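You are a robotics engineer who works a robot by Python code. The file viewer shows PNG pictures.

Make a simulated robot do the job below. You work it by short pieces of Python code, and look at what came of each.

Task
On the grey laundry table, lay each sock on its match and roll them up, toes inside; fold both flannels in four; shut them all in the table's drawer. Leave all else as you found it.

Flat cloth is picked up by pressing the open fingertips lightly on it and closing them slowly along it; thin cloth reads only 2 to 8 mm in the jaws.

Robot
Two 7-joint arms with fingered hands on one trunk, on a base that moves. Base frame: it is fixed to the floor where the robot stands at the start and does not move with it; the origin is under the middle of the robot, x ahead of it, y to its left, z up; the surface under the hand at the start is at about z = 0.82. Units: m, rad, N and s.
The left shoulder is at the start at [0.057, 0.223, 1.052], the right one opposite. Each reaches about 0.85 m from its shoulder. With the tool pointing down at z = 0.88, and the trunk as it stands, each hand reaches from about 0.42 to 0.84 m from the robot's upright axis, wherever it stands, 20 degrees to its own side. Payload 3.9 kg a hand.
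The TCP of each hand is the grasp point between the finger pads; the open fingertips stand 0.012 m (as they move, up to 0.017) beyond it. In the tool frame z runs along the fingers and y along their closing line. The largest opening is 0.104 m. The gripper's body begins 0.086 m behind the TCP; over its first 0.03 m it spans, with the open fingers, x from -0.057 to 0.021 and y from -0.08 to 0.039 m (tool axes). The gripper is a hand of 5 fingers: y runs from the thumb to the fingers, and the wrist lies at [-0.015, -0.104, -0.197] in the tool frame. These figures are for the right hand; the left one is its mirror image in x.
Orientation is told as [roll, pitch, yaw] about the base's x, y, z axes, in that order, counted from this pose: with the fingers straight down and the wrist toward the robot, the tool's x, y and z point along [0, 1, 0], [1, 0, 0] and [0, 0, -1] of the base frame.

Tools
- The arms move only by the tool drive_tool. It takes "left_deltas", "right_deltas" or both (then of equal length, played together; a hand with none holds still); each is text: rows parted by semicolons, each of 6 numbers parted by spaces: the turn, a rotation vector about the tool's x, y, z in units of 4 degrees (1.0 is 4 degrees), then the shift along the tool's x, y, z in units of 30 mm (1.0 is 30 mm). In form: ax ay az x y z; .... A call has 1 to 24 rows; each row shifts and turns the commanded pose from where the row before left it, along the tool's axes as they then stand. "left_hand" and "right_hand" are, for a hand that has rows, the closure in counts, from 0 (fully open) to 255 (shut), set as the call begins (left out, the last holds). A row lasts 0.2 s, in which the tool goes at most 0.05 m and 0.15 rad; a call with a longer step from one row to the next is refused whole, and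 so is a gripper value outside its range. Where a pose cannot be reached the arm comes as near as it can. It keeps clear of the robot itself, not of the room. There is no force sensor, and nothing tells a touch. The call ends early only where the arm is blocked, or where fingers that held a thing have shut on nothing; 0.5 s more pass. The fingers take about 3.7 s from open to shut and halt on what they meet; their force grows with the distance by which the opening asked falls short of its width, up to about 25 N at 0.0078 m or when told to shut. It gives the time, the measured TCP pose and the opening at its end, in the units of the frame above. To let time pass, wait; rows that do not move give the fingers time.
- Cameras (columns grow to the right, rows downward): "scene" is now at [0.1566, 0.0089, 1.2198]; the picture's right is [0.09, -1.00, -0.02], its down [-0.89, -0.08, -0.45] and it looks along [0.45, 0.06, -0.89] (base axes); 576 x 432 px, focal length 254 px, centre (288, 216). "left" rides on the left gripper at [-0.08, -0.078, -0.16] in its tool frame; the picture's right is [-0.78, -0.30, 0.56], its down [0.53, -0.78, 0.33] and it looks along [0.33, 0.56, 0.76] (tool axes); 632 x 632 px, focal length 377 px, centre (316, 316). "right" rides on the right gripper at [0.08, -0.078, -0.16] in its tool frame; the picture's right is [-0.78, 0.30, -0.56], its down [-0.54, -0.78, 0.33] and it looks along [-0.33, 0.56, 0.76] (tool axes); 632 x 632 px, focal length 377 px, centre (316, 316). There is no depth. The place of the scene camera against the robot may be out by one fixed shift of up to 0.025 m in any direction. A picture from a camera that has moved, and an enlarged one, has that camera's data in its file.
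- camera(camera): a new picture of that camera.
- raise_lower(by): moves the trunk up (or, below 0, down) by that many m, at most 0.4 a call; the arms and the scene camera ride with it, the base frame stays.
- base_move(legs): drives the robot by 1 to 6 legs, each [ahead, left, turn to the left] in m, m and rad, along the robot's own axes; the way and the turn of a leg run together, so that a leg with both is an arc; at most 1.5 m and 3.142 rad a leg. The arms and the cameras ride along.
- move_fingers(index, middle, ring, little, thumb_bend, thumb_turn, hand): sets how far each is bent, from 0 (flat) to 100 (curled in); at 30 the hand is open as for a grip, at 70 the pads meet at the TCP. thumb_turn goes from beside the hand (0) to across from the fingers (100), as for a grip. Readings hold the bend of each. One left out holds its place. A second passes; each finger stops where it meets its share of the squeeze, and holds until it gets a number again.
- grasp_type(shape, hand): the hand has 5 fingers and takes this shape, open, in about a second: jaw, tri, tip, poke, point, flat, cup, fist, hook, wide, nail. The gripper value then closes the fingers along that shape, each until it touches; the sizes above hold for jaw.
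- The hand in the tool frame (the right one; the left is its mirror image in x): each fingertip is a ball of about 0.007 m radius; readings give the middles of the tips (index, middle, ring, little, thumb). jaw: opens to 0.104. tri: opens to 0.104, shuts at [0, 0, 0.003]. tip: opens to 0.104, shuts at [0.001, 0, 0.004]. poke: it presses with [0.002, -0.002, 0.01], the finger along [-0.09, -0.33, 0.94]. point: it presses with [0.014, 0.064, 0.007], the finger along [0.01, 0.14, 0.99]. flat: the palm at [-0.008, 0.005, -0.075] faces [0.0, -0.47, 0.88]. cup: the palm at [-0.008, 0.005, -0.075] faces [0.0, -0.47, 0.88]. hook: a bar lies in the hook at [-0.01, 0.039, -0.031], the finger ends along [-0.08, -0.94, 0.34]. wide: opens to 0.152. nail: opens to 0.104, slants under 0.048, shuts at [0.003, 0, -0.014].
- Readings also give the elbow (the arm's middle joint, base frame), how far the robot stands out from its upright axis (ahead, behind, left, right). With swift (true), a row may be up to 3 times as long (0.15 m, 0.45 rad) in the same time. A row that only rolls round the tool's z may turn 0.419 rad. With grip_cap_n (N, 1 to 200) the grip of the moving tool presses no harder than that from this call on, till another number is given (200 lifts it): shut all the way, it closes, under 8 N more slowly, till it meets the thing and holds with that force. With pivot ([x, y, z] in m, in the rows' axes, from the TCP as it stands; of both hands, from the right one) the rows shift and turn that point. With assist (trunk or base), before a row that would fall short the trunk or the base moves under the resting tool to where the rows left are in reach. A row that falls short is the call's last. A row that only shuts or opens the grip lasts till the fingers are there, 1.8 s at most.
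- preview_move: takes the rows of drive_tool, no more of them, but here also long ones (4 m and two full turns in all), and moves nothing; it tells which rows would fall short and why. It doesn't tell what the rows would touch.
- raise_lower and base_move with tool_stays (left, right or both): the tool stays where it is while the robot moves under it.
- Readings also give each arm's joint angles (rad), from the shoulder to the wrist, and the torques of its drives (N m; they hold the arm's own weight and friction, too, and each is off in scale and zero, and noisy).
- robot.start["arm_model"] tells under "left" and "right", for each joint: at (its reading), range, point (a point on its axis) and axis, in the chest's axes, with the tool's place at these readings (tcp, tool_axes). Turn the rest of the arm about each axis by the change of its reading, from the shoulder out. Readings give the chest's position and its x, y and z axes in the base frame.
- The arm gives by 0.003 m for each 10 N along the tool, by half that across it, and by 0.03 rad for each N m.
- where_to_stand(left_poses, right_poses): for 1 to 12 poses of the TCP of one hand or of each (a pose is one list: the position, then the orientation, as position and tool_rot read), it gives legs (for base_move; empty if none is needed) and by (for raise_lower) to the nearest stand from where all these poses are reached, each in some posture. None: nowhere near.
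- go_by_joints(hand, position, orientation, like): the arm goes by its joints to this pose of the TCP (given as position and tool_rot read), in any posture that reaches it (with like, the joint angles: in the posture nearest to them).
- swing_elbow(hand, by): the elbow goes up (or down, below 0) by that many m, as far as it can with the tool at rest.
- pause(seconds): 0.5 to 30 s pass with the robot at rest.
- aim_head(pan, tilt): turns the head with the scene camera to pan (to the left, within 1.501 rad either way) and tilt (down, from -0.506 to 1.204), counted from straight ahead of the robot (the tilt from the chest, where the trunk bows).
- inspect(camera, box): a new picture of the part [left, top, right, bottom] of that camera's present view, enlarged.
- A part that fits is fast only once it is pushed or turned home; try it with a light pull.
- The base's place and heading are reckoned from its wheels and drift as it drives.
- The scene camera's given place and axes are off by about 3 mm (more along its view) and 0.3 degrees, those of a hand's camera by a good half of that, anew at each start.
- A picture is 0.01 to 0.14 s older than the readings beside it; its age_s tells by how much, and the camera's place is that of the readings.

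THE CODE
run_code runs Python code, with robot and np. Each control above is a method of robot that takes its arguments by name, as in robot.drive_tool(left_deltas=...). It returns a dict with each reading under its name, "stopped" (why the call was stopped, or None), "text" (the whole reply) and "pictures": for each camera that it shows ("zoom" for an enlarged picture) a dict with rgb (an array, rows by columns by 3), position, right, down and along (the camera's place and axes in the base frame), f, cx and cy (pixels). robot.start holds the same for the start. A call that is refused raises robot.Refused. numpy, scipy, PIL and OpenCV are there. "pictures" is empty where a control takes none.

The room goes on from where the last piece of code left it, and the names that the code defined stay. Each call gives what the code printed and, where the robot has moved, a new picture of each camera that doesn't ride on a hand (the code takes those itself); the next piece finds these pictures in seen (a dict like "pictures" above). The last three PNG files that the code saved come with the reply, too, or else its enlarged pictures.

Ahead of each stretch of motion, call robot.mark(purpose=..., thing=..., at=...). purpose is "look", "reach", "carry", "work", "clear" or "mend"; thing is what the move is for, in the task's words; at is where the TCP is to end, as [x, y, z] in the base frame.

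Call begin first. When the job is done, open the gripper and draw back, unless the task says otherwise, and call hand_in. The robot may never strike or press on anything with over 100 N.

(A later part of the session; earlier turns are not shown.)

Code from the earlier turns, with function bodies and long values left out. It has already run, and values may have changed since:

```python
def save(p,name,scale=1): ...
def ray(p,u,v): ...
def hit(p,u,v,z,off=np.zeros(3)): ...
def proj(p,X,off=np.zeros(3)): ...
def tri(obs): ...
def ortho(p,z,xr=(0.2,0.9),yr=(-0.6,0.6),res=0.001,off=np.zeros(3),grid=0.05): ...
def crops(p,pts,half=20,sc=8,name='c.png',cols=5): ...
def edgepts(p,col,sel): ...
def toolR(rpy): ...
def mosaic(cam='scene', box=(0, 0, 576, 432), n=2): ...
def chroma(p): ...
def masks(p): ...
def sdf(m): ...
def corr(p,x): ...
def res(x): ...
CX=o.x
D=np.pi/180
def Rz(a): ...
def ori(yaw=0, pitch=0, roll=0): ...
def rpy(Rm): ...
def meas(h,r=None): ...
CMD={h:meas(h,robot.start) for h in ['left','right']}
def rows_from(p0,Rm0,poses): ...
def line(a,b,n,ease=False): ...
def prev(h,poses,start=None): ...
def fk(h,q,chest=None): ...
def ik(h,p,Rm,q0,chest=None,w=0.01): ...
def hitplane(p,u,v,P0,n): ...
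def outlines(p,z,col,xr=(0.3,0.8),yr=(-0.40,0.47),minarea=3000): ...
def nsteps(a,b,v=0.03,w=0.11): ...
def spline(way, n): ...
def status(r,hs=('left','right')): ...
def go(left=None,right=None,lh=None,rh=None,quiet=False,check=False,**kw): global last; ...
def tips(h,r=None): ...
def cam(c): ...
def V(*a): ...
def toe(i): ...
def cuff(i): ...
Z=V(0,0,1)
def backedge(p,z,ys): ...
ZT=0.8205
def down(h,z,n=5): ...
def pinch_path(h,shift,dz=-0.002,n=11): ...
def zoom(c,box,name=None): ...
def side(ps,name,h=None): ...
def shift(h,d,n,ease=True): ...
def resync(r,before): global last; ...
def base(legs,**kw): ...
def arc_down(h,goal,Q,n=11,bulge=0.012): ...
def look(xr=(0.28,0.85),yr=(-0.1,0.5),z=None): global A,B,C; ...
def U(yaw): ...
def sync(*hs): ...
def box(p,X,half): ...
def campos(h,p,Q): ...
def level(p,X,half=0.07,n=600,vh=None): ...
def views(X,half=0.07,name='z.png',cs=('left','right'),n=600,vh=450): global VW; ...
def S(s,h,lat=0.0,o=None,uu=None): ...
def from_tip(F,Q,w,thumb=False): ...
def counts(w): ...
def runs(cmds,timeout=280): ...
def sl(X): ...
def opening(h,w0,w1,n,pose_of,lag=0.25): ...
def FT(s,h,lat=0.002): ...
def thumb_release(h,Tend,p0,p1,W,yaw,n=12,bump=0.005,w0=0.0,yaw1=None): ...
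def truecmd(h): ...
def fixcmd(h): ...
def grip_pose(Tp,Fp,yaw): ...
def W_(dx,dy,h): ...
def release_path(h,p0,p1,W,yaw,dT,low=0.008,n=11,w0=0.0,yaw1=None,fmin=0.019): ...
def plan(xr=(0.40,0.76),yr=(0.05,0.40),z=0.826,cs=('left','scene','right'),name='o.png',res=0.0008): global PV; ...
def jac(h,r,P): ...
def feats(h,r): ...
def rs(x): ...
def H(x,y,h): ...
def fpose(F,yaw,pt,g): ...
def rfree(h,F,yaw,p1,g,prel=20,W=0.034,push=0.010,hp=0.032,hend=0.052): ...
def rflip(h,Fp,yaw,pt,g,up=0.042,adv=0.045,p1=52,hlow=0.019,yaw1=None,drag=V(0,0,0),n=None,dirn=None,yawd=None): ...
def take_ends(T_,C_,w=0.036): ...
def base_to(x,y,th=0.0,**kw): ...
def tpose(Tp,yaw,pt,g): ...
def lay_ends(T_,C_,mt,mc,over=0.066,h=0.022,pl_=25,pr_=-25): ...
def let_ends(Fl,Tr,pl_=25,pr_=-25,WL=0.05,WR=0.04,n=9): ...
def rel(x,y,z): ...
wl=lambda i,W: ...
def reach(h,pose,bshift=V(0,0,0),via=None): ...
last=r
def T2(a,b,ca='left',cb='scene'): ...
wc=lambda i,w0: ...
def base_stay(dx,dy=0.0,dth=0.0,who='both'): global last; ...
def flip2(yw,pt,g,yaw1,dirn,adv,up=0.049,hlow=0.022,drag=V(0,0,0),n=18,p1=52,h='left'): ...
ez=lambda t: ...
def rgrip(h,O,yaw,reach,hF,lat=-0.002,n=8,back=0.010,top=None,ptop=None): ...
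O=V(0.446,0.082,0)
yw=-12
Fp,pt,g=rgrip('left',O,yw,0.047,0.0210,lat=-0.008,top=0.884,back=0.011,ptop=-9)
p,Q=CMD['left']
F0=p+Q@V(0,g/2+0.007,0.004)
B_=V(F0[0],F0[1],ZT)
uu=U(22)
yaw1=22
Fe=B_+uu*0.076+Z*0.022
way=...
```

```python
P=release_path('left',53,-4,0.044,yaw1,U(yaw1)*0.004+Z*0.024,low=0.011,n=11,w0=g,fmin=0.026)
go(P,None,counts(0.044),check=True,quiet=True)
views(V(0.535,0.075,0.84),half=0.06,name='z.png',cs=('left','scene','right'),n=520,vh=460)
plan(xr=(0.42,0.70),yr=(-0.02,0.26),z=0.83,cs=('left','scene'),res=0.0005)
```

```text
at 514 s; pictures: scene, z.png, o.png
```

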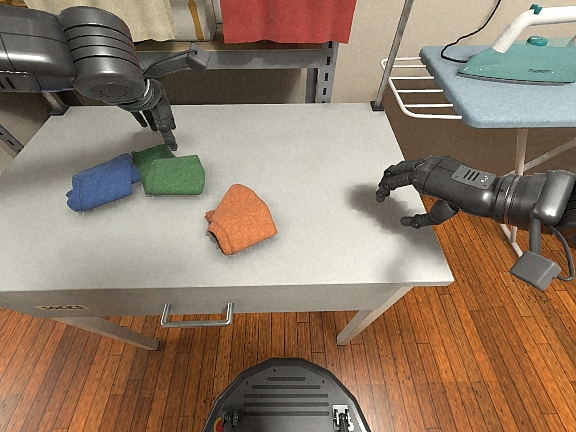

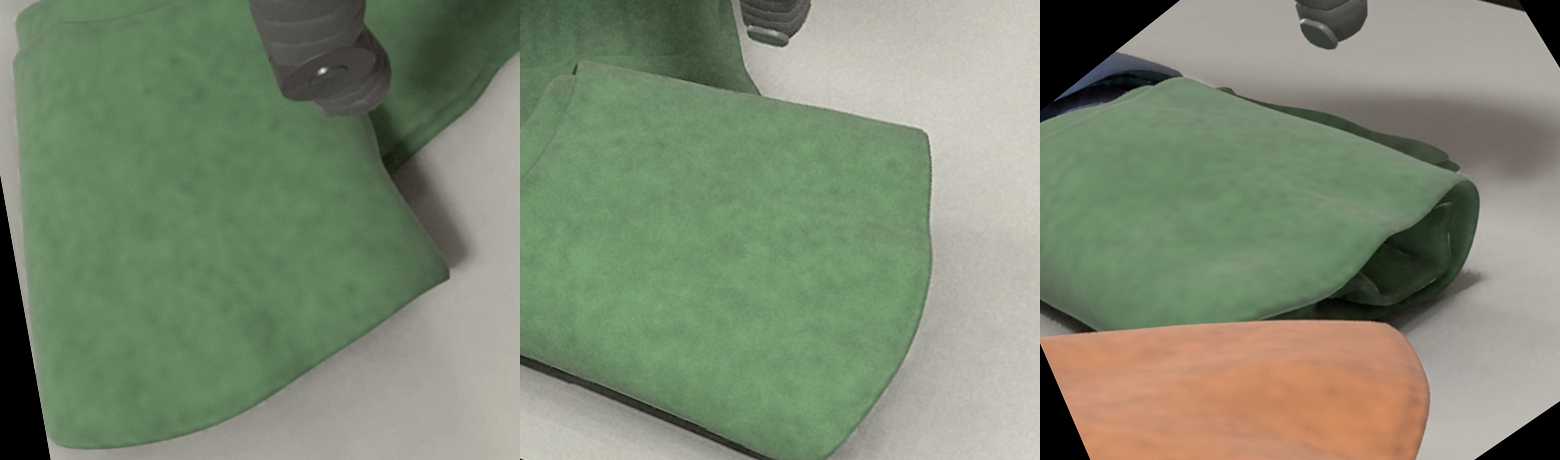

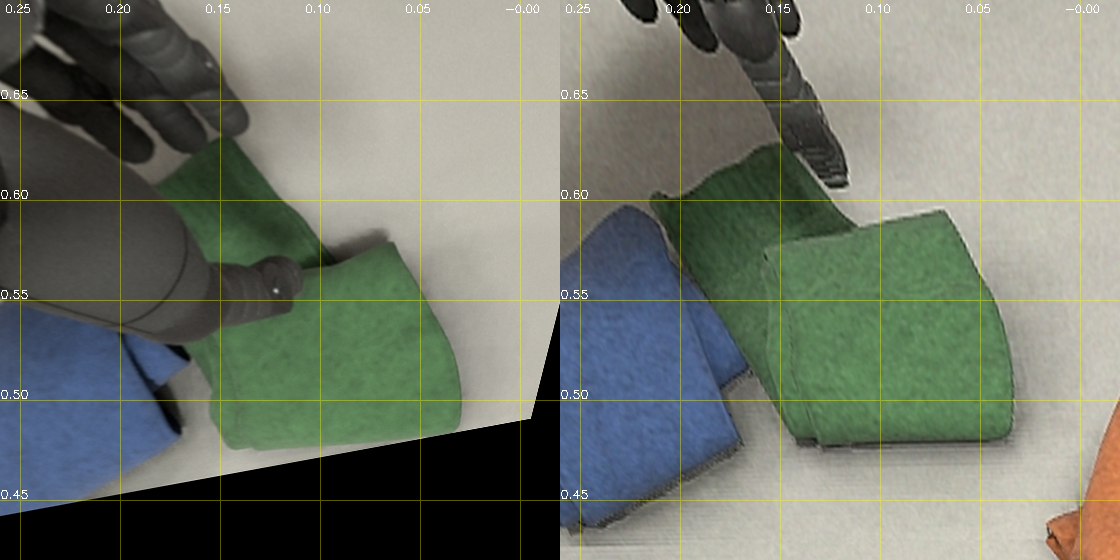

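```python
O=V(0.481,0.090,0); yw=6; T0=O; u=U(yw)
robot.mark(purpose='reach',thing='green socks',at=[0.515,0.09,0.848])
Fp,pt,g=rgrip('left',O,yw,0.055,0.0235,lat=0.0,top=0.888,back=0.011,n=9)
views(S(0.04,0.015),half=0.06,name='z0.png',cs=('left','scene'))
robot.mark(purpose='work',thing='green socks',at=[0.585,0.11,0.855])
yaw1=42
Fe=flip2(yw,pt,g,yaw1,38,0.074,up=0.050,hlow=0.028,drag=V(-0.012,-0.030,0),n=20,p1=47)
print(Fe,last['left_bend'])
views(V(0.555,0.09,0.84),half=0.07,name='z.png',cs=('left','scene','right'),n=520,vh=460)
plan(xr=(0.42,0.70),yr=(-0.04,0.26),z=0.83,cs=('left','scene'),res=0.0005)
```

```text
grip w 0.054 pitch -14 gap 0.0084 width 0.0013 bend [70.0, 70.0, 71.0, 72.0, 65.0, 100.0]
[0.58232073 0.11134052 0.8485    ] [67.0, 70.0, 72.0, 72.0, 67.0, 100.0]
at 526 s; pictures: scene, z0.png, z.png, o.png
```

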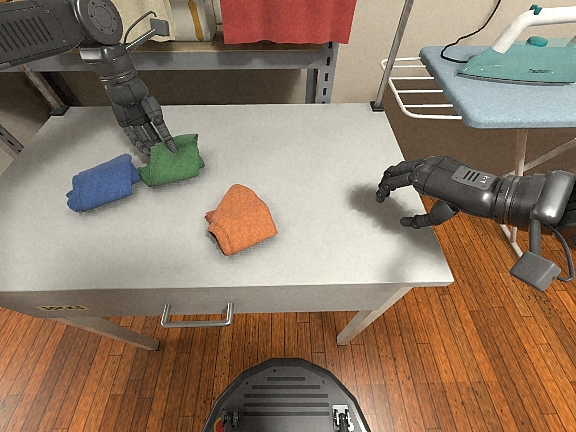

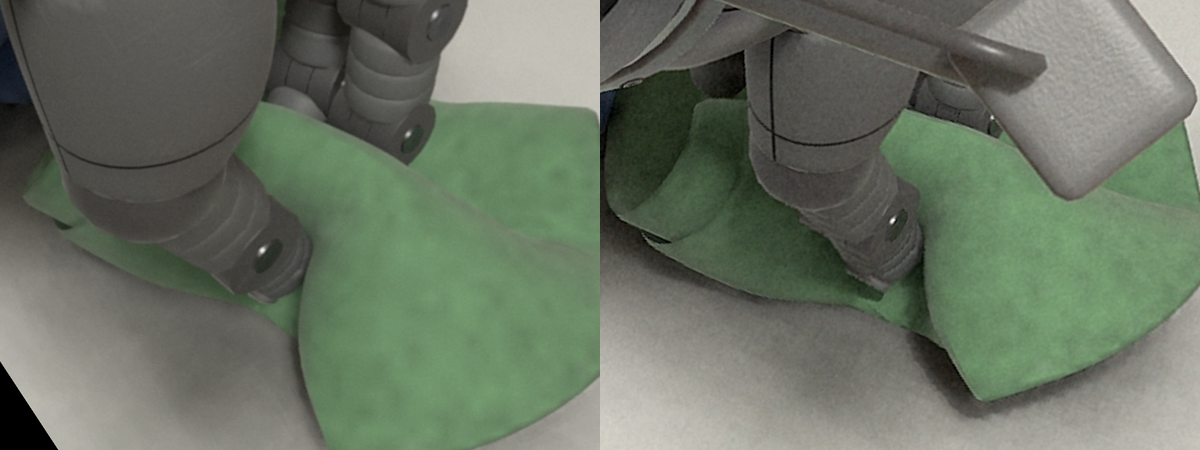

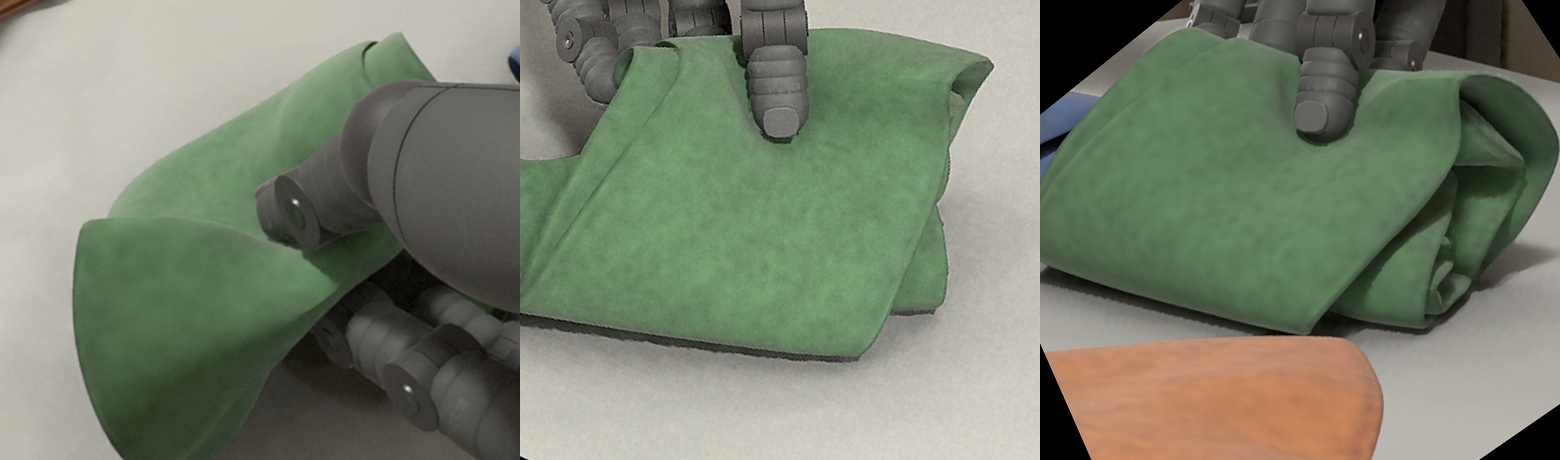

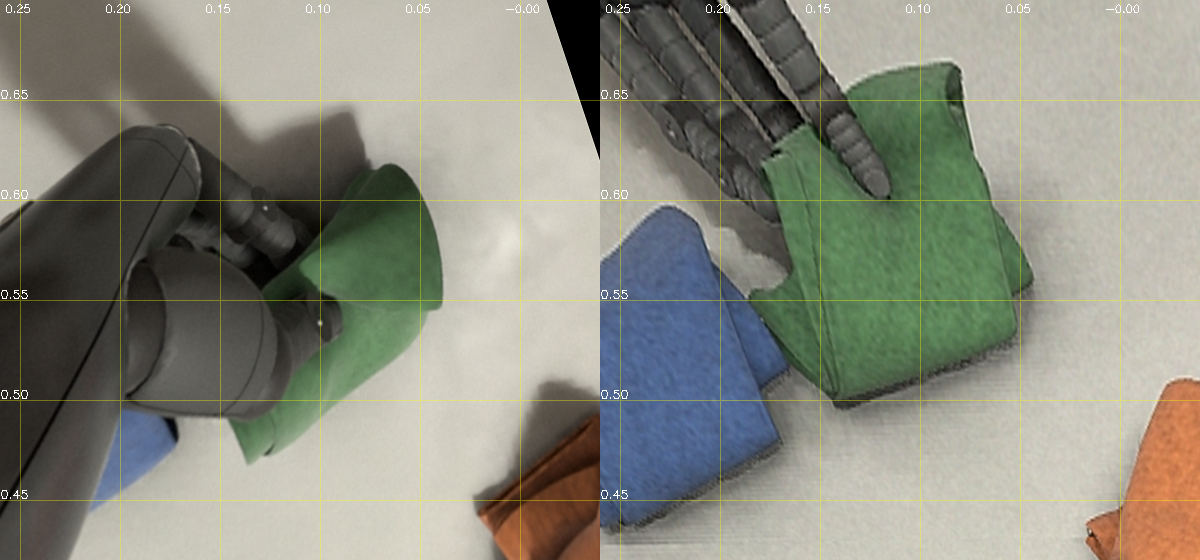

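```python
yaw1=52; Fe=H(0.570,0.131,0.026)
go(spline([CMD['left'],fpose(H(0.576,0.122,0.037),48,45,g),fpose(Fe,yaw1,47,g)],5),check=True,quiet=True)
robot.mark(purpose='clear',thing='green socks',at=[0.585,0.135,0.90])
P=release_path('left',47,-4,0.042,yaw1,U(40)*0.004+Z*0.026,low=0.012,n=11,w0=g,fmin=0.029)
go(P,None,counts(0.042),check=True,quiet=True)
views(V(0.555,0.09,0.84),half=0.07,name='z.png',cs=('left','scene','right'),n=520,vh=460)
plan(xr=(0.32,0.70),yr=(-0.15,0.33),z=0.835,cs=('left','scene'),res=0.0007)
```

```text
at 532 s; pictures: scene, z.png, o.png
```

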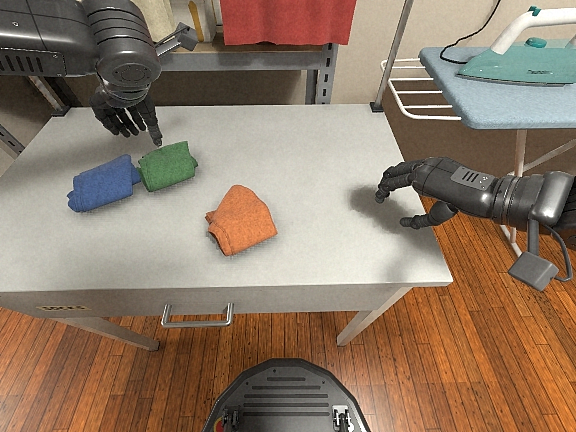

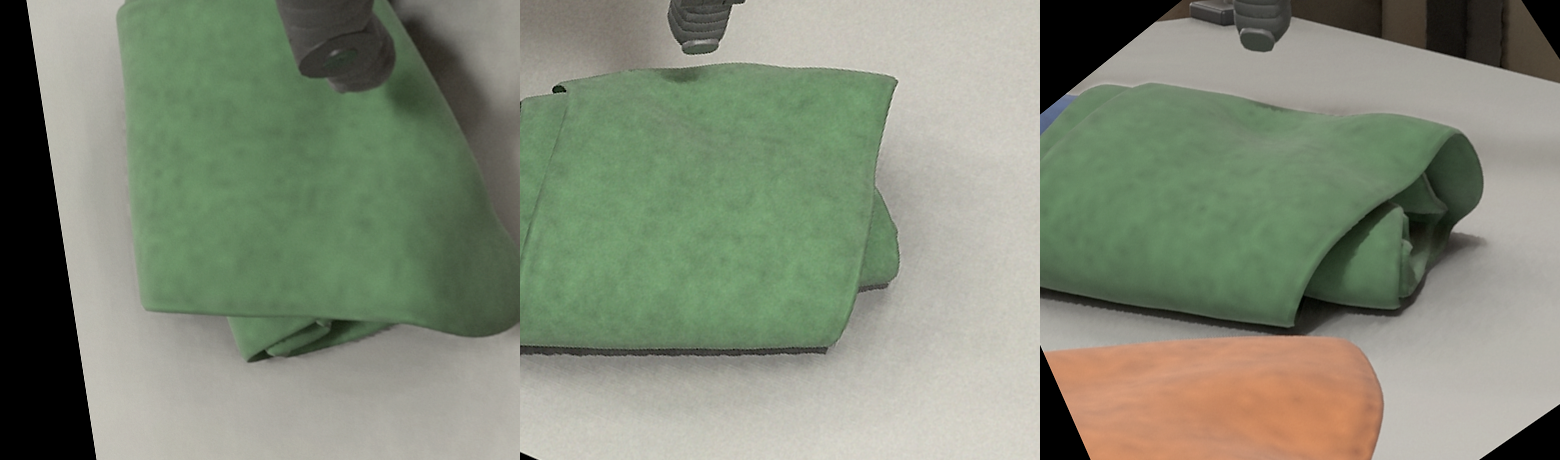

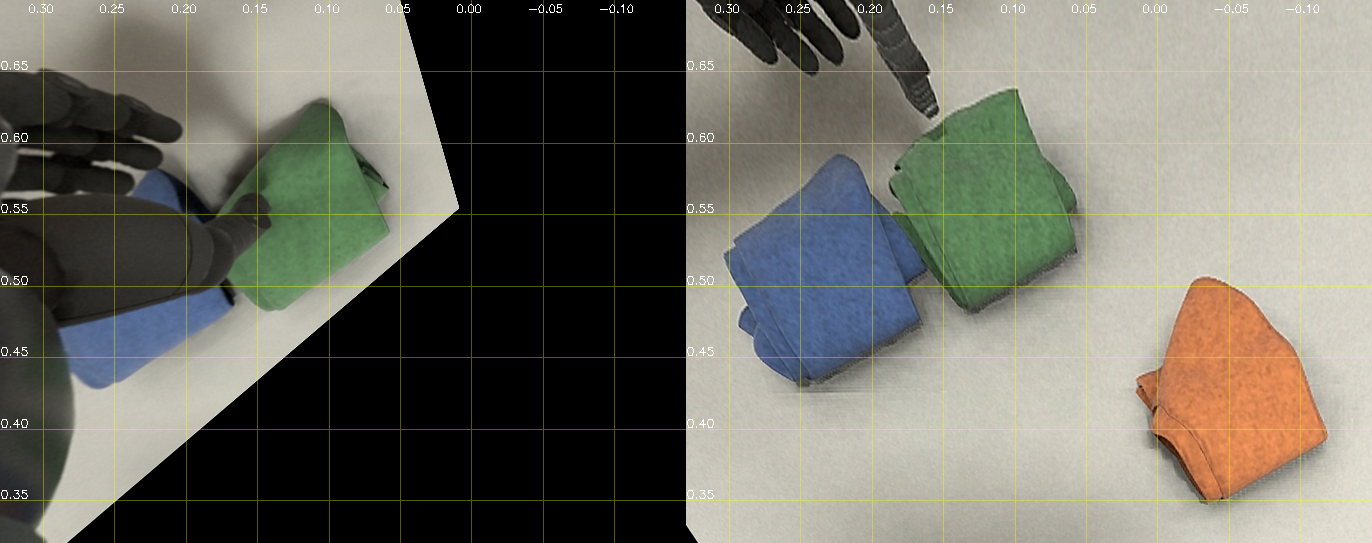

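```python
robot.mark(purpose='look',thing='flannels',at=[0.77,-0.135,1.13])
S_old=corr(mosaic(),CX)
b=last; r=robot.aim_head(pan=0.0,tilt=0.47); last=r
M=corr(mosaic(),CX); save(M,'s.png')
print(M['position'],M['along'])
side([cam('left'),cam('right')],'lr.png')
am=robot.start['arm_model']; print(am['right']['range'],am['left']['range'])
```

```text
[ 0.18699107 -0.14070232  1.24889752] [ 0.80393001  0.01281224 -0.59456607]
[[-1.15192, 2.96706], [-0.40143, 2.56563], [-2.56563, 2.56563], [0.03491, 2.51327], [-2.86234, 2.86234], [-2.00713, 2.00713], [-3.00197, 3.00197]] [[-1.15192, 2.96706], [-0.40143, 2.56563], [-2.56563, 2.56563], [0.03491, 2.51327], [-2.86234, 2.86234], [-2.00713, 2.00713], [-3.00197, 3.00197]]
at 533 s; pictures: scene, s.png, lr.png
```

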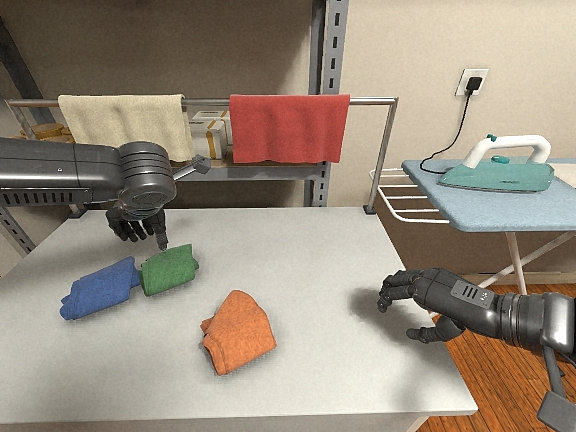

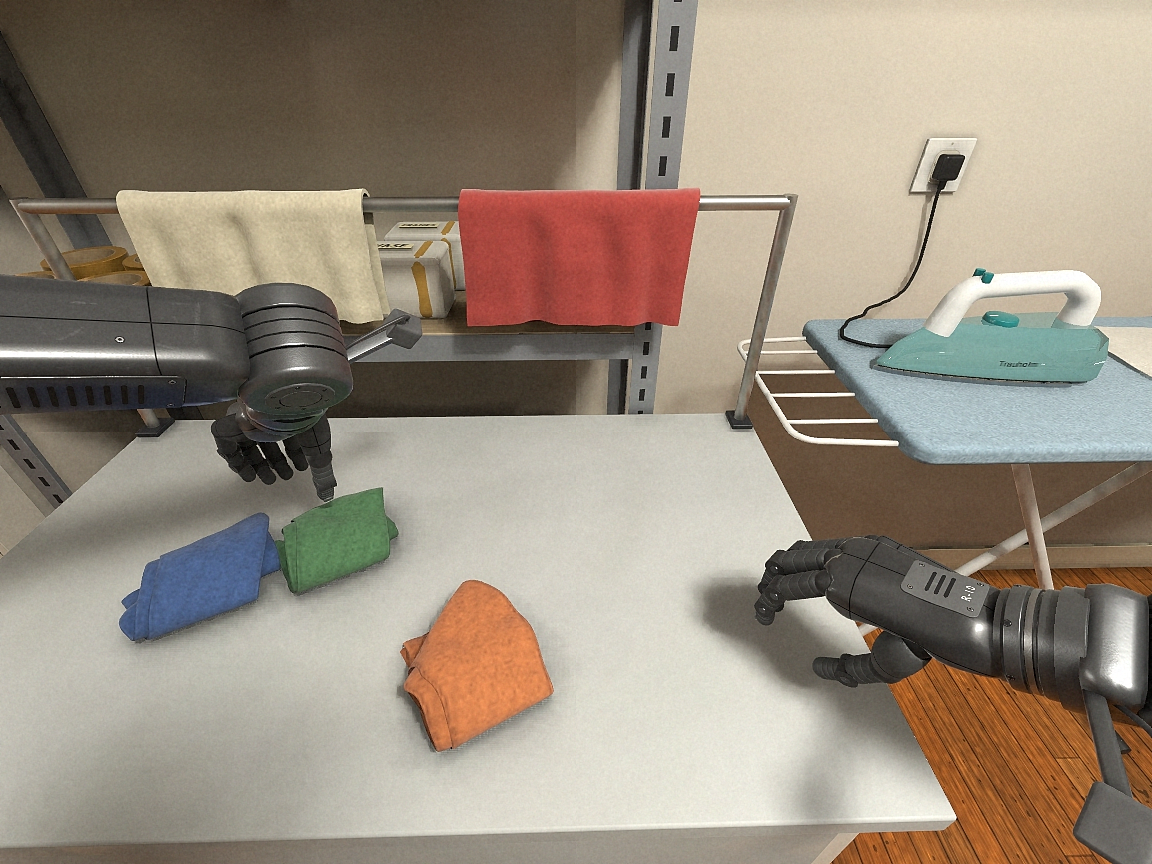

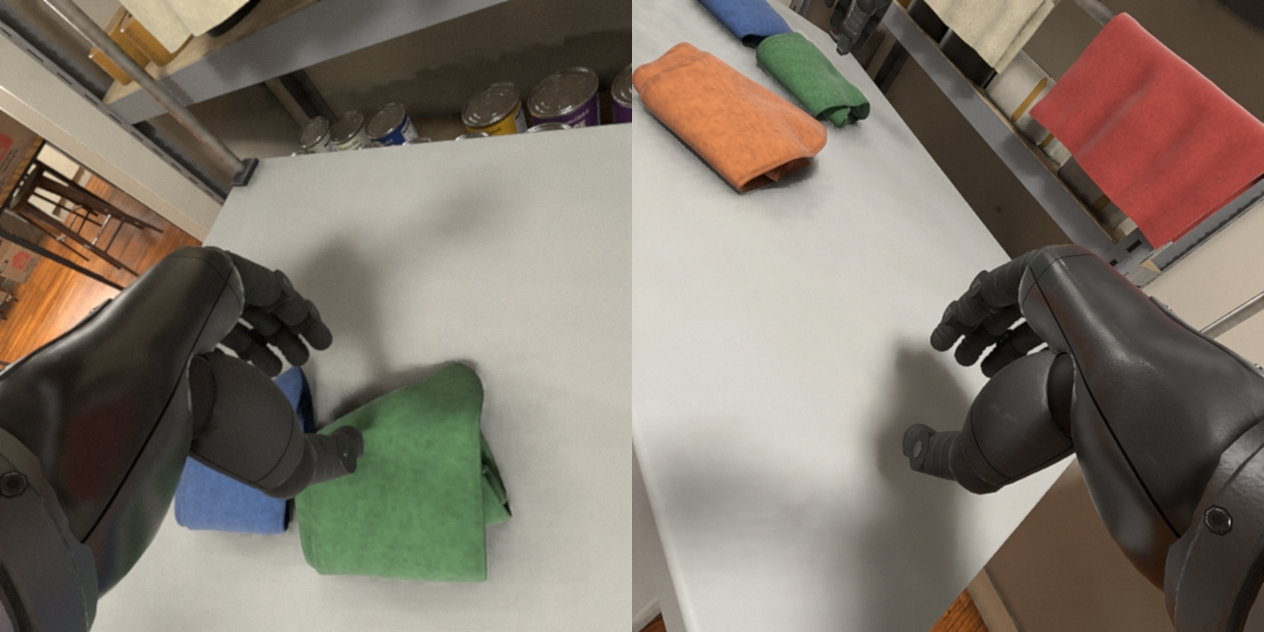

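```python
import inspect as _i, time
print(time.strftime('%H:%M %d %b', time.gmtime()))
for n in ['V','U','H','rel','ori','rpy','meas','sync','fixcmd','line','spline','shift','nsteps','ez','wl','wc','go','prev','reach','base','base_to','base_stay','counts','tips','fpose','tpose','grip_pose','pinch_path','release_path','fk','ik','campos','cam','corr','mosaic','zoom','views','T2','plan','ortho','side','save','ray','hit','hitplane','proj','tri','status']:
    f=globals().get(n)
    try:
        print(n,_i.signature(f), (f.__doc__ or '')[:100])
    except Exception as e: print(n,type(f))
status()
ps=cam('scene'); pr=cam('right'); pl=cam('left')
print(ps.keys())
```

```text
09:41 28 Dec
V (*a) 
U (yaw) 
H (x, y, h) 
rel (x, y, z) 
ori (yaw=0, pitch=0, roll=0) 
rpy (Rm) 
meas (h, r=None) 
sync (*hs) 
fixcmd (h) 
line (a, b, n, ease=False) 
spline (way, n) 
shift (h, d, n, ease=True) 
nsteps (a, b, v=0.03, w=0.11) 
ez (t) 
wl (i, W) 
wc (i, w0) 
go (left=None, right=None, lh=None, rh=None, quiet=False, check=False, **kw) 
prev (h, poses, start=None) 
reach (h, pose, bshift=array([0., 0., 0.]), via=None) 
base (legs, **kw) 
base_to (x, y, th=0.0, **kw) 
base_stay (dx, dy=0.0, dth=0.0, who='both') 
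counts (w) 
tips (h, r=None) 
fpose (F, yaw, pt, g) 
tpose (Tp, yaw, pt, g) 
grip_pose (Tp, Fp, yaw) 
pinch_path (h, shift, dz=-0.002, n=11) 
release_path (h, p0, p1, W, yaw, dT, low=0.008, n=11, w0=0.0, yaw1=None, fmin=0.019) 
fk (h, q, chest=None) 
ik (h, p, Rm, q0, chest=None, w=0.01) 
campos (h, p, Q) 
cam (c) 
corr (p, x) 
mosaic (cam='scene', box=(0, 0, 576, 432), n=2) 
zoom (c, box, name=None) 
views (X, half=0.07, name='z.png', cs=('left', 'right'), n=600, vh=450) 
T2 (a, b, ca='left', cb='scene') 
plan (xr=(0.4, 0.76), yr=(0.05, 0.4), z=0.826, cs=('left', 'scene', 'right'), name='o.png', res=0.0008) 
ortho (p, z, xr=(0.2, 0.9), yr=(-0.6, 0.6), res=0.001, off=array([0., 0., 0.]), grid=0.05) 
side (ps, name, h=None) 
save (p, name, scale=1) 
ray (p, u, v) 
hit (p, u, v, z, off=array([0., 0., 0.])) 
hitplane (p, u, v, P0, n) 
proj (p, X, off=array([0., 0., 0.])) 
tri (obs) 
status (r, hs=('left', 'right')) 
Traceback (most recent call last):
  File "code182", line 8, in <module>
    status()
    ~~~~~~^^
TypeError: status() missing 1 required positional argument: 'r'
at 533 s; pictures: none, as the robot has not moved
```

```python
import dis
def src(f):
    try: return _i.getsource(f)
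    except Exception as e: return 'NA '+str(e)
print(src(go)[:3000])
ps=cam('scene'); pr=cam('right'); pl=cam('left')
print(ps.keys())
save(ps,'s.png',2); save(pr,'r.png'); save(pl,'l.png')
print(CMD.keys(), type(CMD['left']), CMD['left'])
print(last.keys() if isinstance(last,dict) else last)
```

```text
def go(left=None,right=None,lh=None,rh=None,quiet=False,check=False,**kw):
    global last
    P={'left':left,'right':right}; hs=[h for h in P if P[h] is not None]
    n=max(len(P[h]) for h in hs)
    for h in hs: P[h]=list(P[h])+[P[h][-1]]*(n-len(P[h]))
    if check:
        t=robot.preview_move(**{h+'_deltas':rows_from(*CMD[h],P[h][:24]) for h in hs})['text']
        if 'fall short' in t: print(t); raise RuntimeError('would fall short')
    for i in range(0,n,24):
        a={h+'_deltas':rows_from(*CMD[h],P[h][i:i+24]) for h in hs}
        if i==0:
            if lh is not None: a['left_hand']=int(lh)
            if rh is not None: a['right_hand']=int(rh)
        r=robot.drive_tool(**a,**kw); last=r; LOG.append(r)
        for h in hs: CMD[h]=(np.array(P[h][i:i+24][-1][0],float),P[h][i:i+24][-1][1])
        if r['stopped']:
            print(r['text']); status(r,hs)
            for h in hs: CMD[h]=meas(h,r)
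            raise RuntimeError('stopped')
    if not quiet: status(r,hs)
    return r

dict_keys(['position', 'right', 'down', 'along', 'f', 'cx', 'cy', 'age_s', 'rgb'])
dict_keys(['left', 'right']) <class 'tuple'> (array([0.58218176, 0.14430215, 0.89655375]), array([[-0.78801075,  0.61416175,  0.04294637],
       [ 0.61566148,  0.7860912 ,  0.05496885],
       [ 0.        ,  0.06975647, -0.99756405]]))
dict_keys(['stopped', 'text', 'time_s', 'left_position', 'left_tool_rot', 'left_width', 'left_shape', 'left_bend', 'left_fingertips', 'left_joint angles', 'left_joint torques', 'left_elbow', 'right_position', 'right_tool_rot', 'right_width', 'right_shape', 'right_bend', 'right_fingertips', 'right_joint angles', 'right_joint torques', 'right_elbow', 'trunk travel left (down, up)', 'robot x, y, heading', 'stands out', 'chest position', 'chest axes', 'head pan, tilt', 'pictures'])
at 533 s; pictures: s.png, r.png, l.png
```

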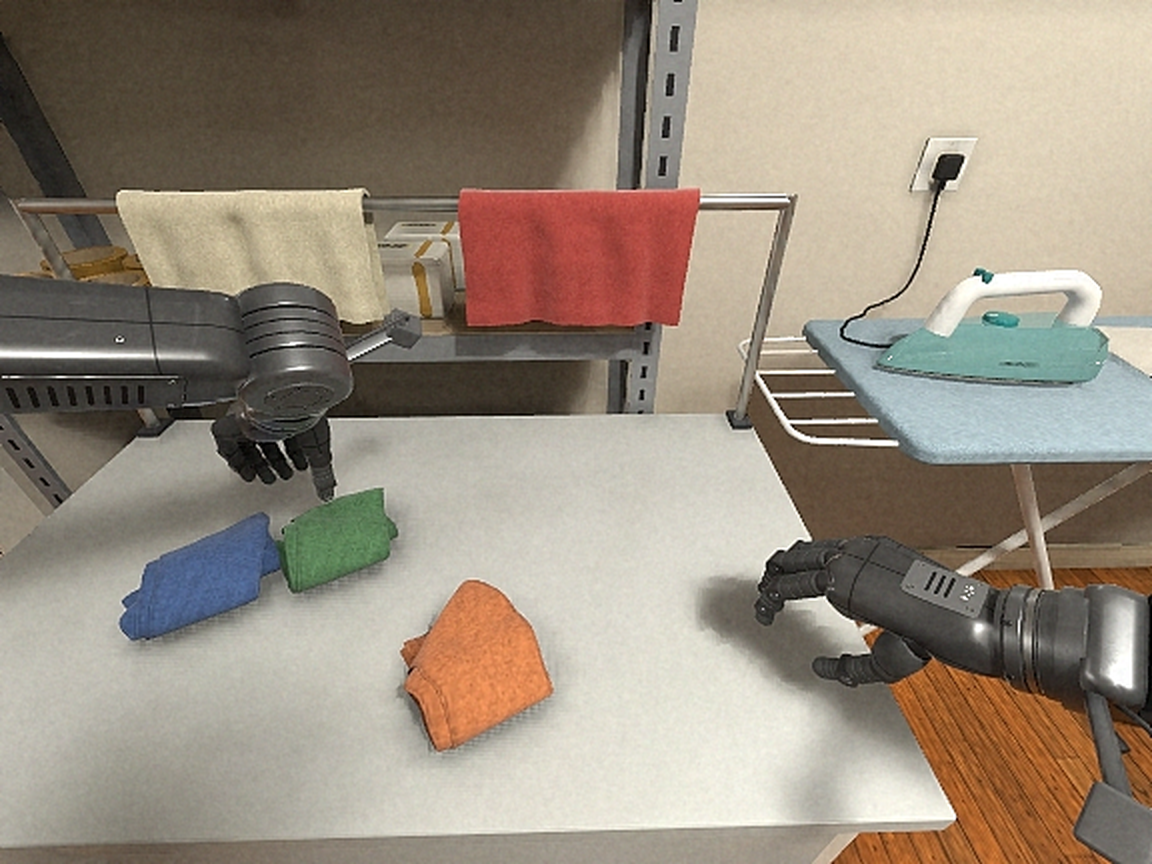

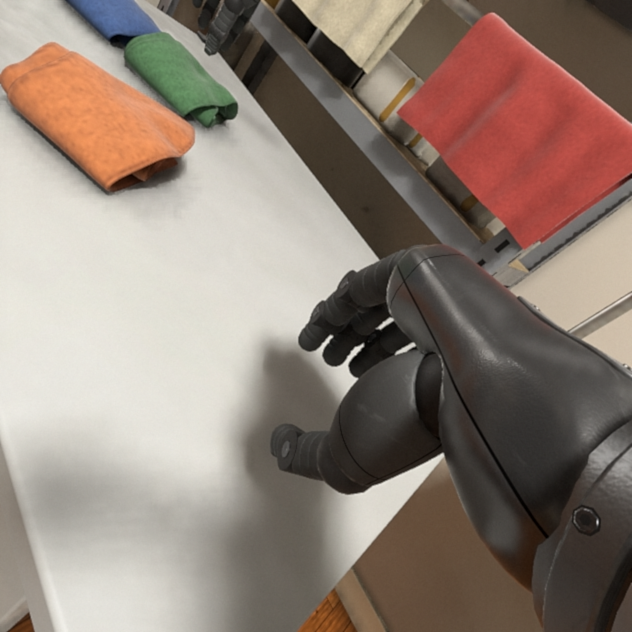

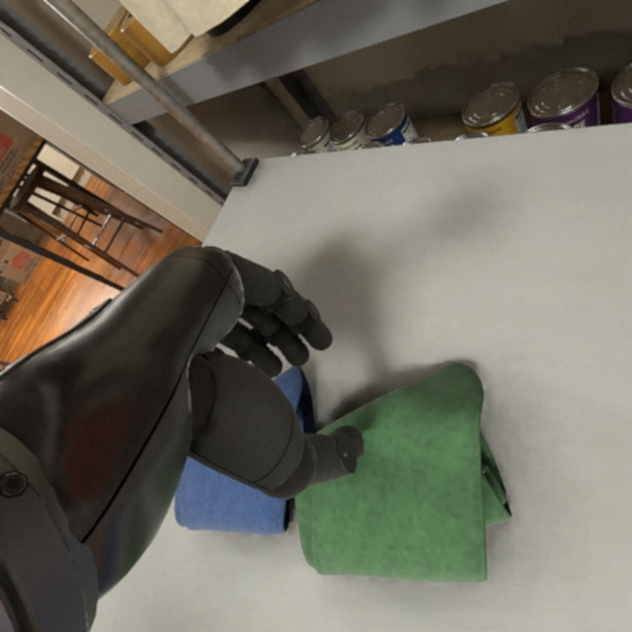

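```python
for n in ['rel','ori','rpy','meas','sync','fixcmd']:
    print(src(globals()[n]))
ps=cam('scene'); pr=cam('right')
zs=zoom('scene',(210,80,370,200)); zr=zoom('right',(370,0,632,270))
print(zs['rgb'].shape,zr['rgb'].shape)
save(zs,'zs.png'); save(zr,'zr.png')
for nm,a,b in [('TL',(231,95),(492,13)),('HL',(233.5,163),(399,113)),('HR',(339.5,162.5),(523,249))]:
    print(nm,tri([ray(ps,*a),ray(pr,*b)]))
```

```text
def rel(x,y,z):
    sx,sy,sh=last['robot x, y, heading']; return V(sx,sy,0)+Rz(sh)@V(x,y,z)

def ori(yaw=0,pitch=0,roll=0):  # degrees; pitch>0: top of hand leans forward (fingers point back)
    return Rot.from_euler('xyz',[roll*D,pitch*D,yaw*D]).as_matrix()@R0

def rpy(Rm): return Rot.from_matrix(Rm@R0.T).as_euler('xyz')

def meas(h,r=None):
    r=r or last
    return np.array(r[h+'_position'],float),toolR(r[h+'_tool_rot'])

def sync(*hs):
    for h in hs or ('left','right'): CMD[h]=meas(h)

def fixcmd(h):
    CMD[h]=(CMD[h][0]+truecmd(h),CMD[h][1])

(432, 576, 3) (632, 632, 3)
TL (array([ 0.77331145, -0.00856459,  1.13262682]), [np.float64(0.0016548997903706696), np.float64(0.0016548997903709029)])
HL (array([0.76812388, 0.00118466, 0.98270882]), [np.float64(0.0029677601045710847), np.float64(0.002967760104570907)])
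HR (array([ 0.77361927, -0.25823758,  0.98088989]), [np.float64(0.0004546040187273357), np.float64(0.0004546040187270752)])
at 533 s; pictures: zs.png, zr.png
```

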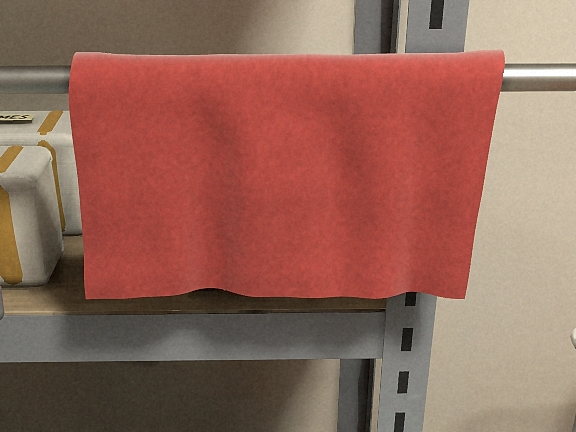

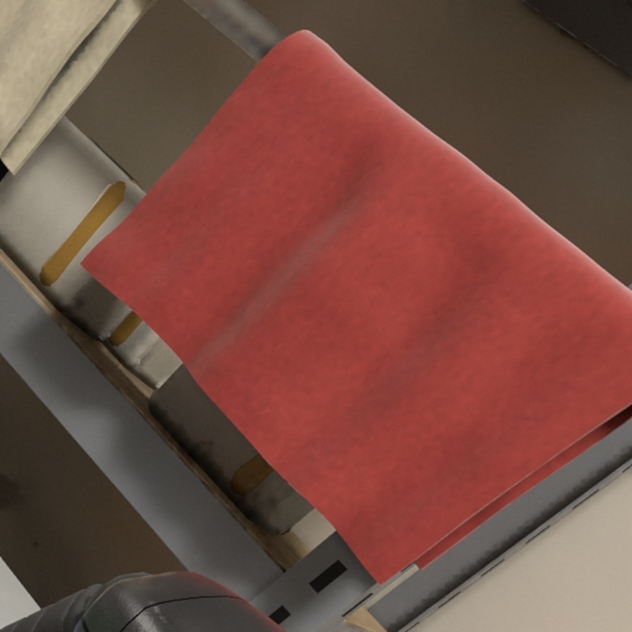

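```python
z1=zoom('right',(490,150,632,280)); save(z1,'z1.png')
z2=zoom('right',(290,0,440,100)); save(z2,'z2.png')
z3=zoom('scene',(40,80,210,200)); save(z3,'z3.png')
for nm,uv in [('front hem',(379,585)),('rear hem',(418,567)),('front edge',(632,405)),('rear edge',(632,428))]:
    for y in (-0.258,-0.262):
        print(nm,y,hitplane(zr,*uv,V(0.77,y,1),V(0,1,0)).round(4))
```

```text
front hem -0.258 [ 0.7813 -0.258   0.9805]
front hem -0.262 [ 0.7598 -0.262   0.981 ]
rear hem -0.258 [ 0.8084 -0.258   0.9989]
rear hem -0.262 [ 0.7858 -0.262   0.9986]
front edge -0.258 [ 0.8121 -0.258   1.1082]
front edge -0.262 [ 0.7893 -0.262   1.1034]
rear edge -0.258 [ 0.8657 -0.258   1.1124]
rear edge -0.262 [ 0.8406 -0.262   1.1074]
at 533 s; pictures: z1.png, z2.png, z3.png
```

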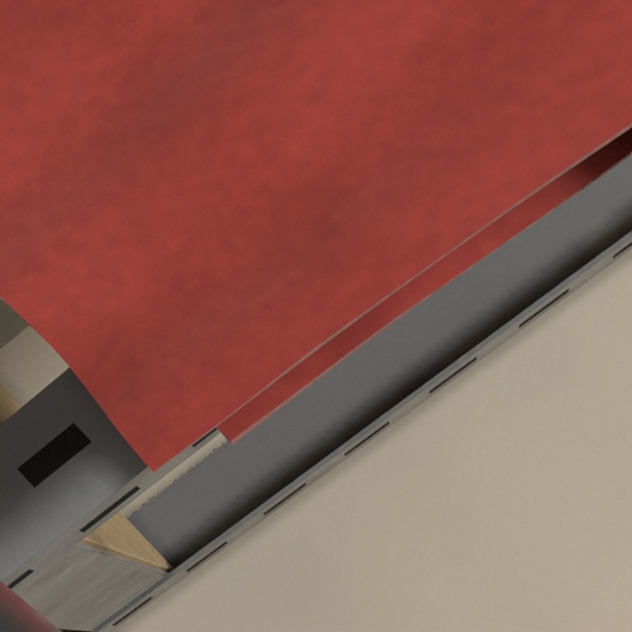

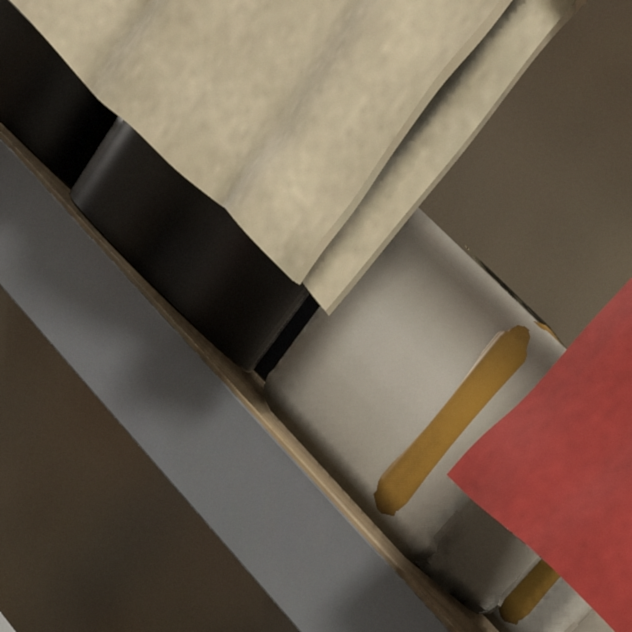

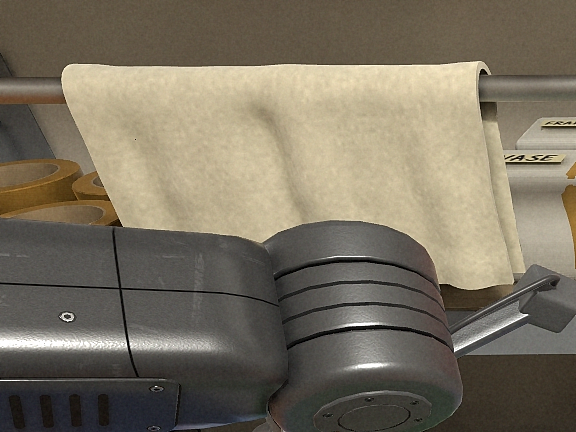

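```python
print('beige front',tri([ray(z2,304,283),ray(z3,509,283)]))
print('beige rear',tri([ray(z2,329,314),ray(z3,524,272)]))
print('red HL',tri([ray(z2,447,473),ray(zs,86,299)]))
print('red HR',tri([ray(zr,379,585),ray(zs,464,298)]))
print('red TL',tri([ray(zr,303,30),ray(zs,78,53)]))
pl=cam('left')
z4=zoom('left',(30,0,280,200)); save(z4,'z4.png')
z5=zoom('scene',(340,85,420,225)); save(z5,'z5.png')
z6=zoom('right',(410,0,520,70)); save(z6,'z6.png')
```

```text
beige front (array([0.77109267, 0.10795138, 0.98913839]), [np.float64(0.003039122827522819), np.float64(0.0030391228275228905)])
beige rear (array([0.78799807, 0.10332428, 0.98897553]), [np.float64(0.0013859532415193116), np.float64(0.0013859532415193927)])
red HL (array([0.7645823 , 0.00107161, 0.98229062]), [np.float64(0.0006778874477973322), np.float64(0.0006778874477972747)])
red HR (array([ 0.77608367, -0.25827587,  0.9800124 ]), [np.float64(0.0008981151399923922), np.float64(0.0008981151399922679)])
red TL (array([ 0.77189065, -0.00961827,  1.13273237]), [np.float64(0.002668150629867854), np.float64(0.002668150629867566)])
at 533 s; pictures: z4.png, z5.png, z6.png
```

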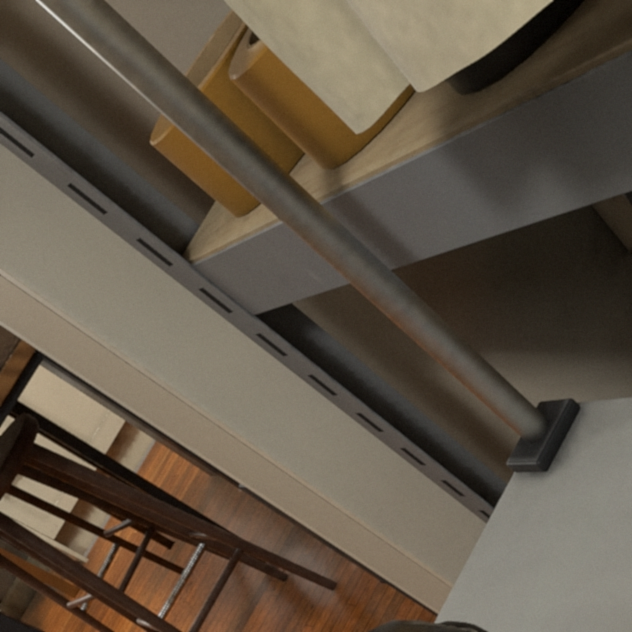

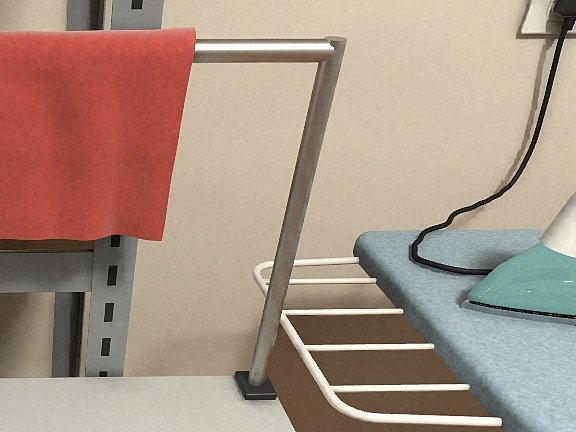

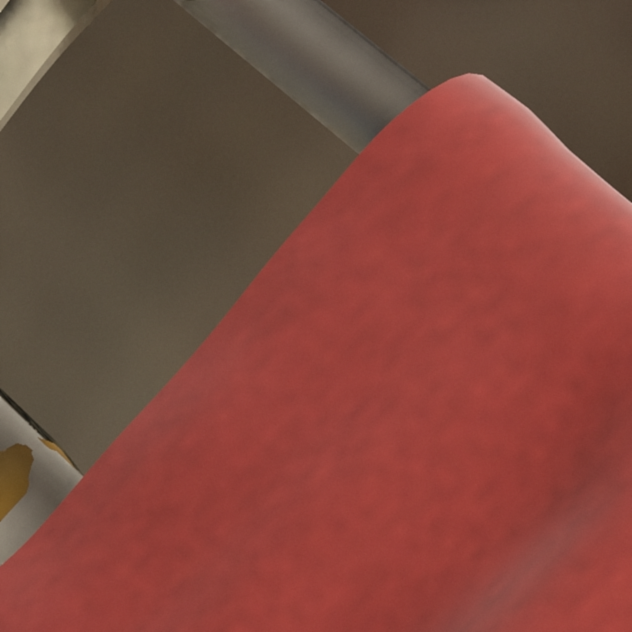

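```python
def plane_of(p,a,b):
    o,d1=ray(p,*a); _,d2=ray(p,*b); n=np.cross(d1,d2); return o,n/np.linalg.norm(n)
o1,n1=plane_of(zs,(0,79),(575,77)); o2,n2=plane_of(z6,(394,120),(250,0))
print(n1,n2)
for y in (0.0,0.03,0.06):
    A=np.array([[n1[0],n1[2]],[n2[0],n2[2]]]); b=np.array([n1@o1-n1[1]*y,n2@o2-n2[1]*y]); print(y,np.linalg.solve(A,b))
print('right foot',hit(z5,256,381,ZT+0.008),'left foot',hit(z4,535,430,ZT+0.008))
def railx(y): return 0.782+(y+0.364)*(0.756-0.782)/(0.455+0.364)
for uv in [(0,79),(68,79),(505,77),(575,77)]:
    print(hitplane(zs,*uv,V(railx(0),0,1),U(1.8)).round(4))
print('top',[hitplane(zs,*uv,V(railx(0),0,1),U(1.8)).round(4) for uv in [(72,55),(120,53),(280,54),(460,52),(503,53)]])
print('rail top/bot',[hitplane(zs,*uv,V(railx(0),0,1),U(1.8)).round(4) for uv in [(520,64),(520,91)]])
print('beige top',[hitplane(z3,*uv,V(railx(0),0,1),U(1.8)).round(4) for uv in [(66,68),(100,66),(280,67),(450,63),(485,64),(30,90),(540,88)]])
YR=1.8
PL=(V(railx(-0.03),-0.03,1.125),ori(YR,-35,-11)); PR=(V(railx(-0.24),-0.24,1.125),ori(YR,-35,11))
print('cams',campos('left',*PL)[0],campos('right',*PR)[0])
print(reach('left',PL)); print(reach('right',PR))
qn=np.array(last['right_joint angles']); qm=np.array([1.9,0.5,-1.8,2.0,1.2,-1.2,1.2])
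for nm,P in [('rail',PR),('lay',(V(0.5,-0.27,0.84),ori(0,-35,11))),('gather',(V(0.62,-0.17,0.832),ori(85,0))),('lay2',(V(0.45,-0.25,0.84),ori(85,-25))),('lay2b',(V(0.45,-0.36,0.84),ori(85,25)))]:
    for q0 in (qn,qm):
        q,e1,e2=ik('right',*P,q0); print(nm,q.round(2),round(e1,4),round(e2,3))
```

```text
[-0.21276889 -0.00754211 -0.97707344] [-0.23161612 -0.01156925  0.97273847]
0.0 [0.77811666 1.11908709]
0.03 [0.77682599 1.11913657]
0.06 [0.77553532 1.11918606]
right foot [ 0.79622097 -0.36734822  0.8285    ] left foot [0.76844631 0.47178732 0.8285    ]
[0.7693 0.0364 1.1207]
[ 0.7706 -0.004   1.1206]
[ 0.7788 -0.2657  1.1211]
[ 0.7801 -0.3079  1.121 ]
top [array([ 0.7707, -0.0082,  1.1338]), array([ 0.7716, -0.0365,  1.1348]), array([ 0.7745, -0.1306,  1.1341]), array([ 0.7779, -0.2369,  1.135 ]), array([ 0.7787, -0.2625,  1.1344])]
rail top/bot [array([ 0.779 , -0.2736,  1.1283]), array([ 0.7791, -0.2759,  1.1132])]
beige top [array([0.7595, 0.3498, 1.1325]), array([0.7601, 0.3284, 1.1336]), array([0.7636, 0.2179, 1.1328]), array([0.7669, 0.112 , 1.1349]), array([0.7676, 0.0905, 1.1343]), array([0.7585, 0.3789, 1.1198]), array([0.7686, 0.0592, 1.1202])]
cams [ 0.61024941 -0.08308869  1.22142147] [ 0.61390059 -0.19713459  1.22142147]
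every row is in reach
every row is in reach
rail [ 2.2   0.43 -1.87  1.16 -2.04  0.63 -2.03] 0.0 0.0
rail [ 2.09  0.45 -1.65  1.16  1.   -0.73  1.02] 0.0 0.0
lay [ 0.19  0.15 -0.05  2.36 -2.84  1.1  -2.98] 0.0109 0.133
lay [ 1.51  0.96 -1.83  2.39 -0.16 -1.29  1.86] 0.0 0.0
gather [ 2.25  0.27 -2.55  1.66 -1.59  0.01 -2.98] 0.0322 0.421
gather [ 1.55  0.34 -1.28  1.03  1.78 -1.24 -0.87] 0.0 0.0
lay2 [ 2.23  0.86 -2.55  1.9  -2.84 -0.56 -2.06] 0.0047 0.031
lay2 [ 1.09  1.03 -1.02  1.9   2.09 -0.89 -0.97] 0.0 0.0
lay2b [ 2.48  0.64 -2.55  2.22 -1.72  0.72 -2.98] 0.035 0.347
lay2b [ 1.82  0.94 -1.66  1.9   1.72 -1.36 -0.53] 0.0 0.0
at 533 s; pictures: scene
```

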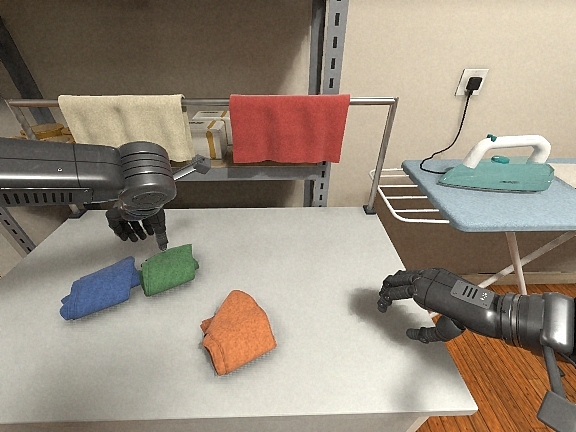

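```python
def railx(y): return 0.778-0.032*y
def railP(y,back=0.0,pt=-35,roll=0,yaw=1.8):
    Q=ori(yaw,pt,roll); return (V(railx(y),y,1.12)-Q[:,2]*back,Q)
PR0=railP(-0.24,0.10,-35,11); PL0=railP(-0.03,0.10,-35,-11)
print(PR0[0],PL0[0])
S1=(V(0.48,-0.33,1.0),ori(30,-30,0))
qa,_,_=ik('right',*S1,qn); qb,e,_=ik('right',*PR0,qm); print(qa.round(2),qb.round(2),e)
for t in np.linspace(0,1,11):
    q=qa+(qb-qa)*t; P,Q,pts,ax=fk('right',q)
    print(round(t,1),P.round(3),(rpy(Q)/D).round(0),'cam',campos('right',P,Q)[0].round(3),'elbow',pts[3].round(2))
```

```text
[ 0.73000331 -0.26084003  1.20041019] [ 0.72208461 -0.01269706  1.20041019]
[ 2.37  1.38 -2.    2.36 -2.09  0.64 -2.32] [ 2.21  0.54 -1.58  1.27  1.12 -0.88  0.93] 5.486951914379877e-06
0.0 [ 0.48 -0.33  1.  ] [  0. -30.  30.] cam [ 0.312 -0.335  1.1  ] elbow [ 0.14 -0.68  1.1 ]
0.1 [ 0.479 -0.279  1.039] [ 38. -22.  10.] cam [ 0.349 -0.336  1.173] elbow [ 0.16 -0.67  1.11]
0.2 [ 0.49  -0.242  1.106] [69. -3. -1.] cam [ 0.403 -0.362  1.232] elbow [ 0.18 -0.66  1.12]
0.3 [ 0.517 -0.229  1.183] [98. 19.  0.] cam [ 0.462 -0.4    1.261] elbow [ 0.2  -0.65  1.14]
0.4 [ 0.559 -0.24   1.254] [135.  37.  17.] cam [ 0.515 -0.43   1.254] elbow [ 0.22 -0.63  1.15]
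0.5 [ 0.609 -0.268  1.302] [-177.   39.   48.] cam [ 0.55  -0.436  1.223] elbow [ 0.24 -0.61  1.16]
0.6 [ 0.659 -0.3    1.32 ] [-137.   22.   70.] cam [ 0.565 -0.41   1.189] elbow [ 0.26 -0.6   1.17]
0.7 [ 0.701 -0.322  1.308] [-109.   -4.   76.] cam [ 0.562 -0.357  1.176] elbow [ 0.28 -0.58  1.18]
0.8 [ 0.729 -0.324  1.275] [-79. -29.  67.] cam [ 0.553 -0.296  1.194] elbow [ 0.3  -0.55  1.18]
0.9 [ 0.738 -0.302  1.236] [-36. -44.  37.] cam [ 0.552 -0.246  1.241] elbow [ 0.31 -0.53  1.19]
1.0 [ 0.73  -0.261  1.2  ] [ 11. -35.   2.] cam [ 0.566 -0.218  1.297] elbow [ 0.33 -0.51  1.19]
at 533 s; pictures: none, as the robot has not moved
```

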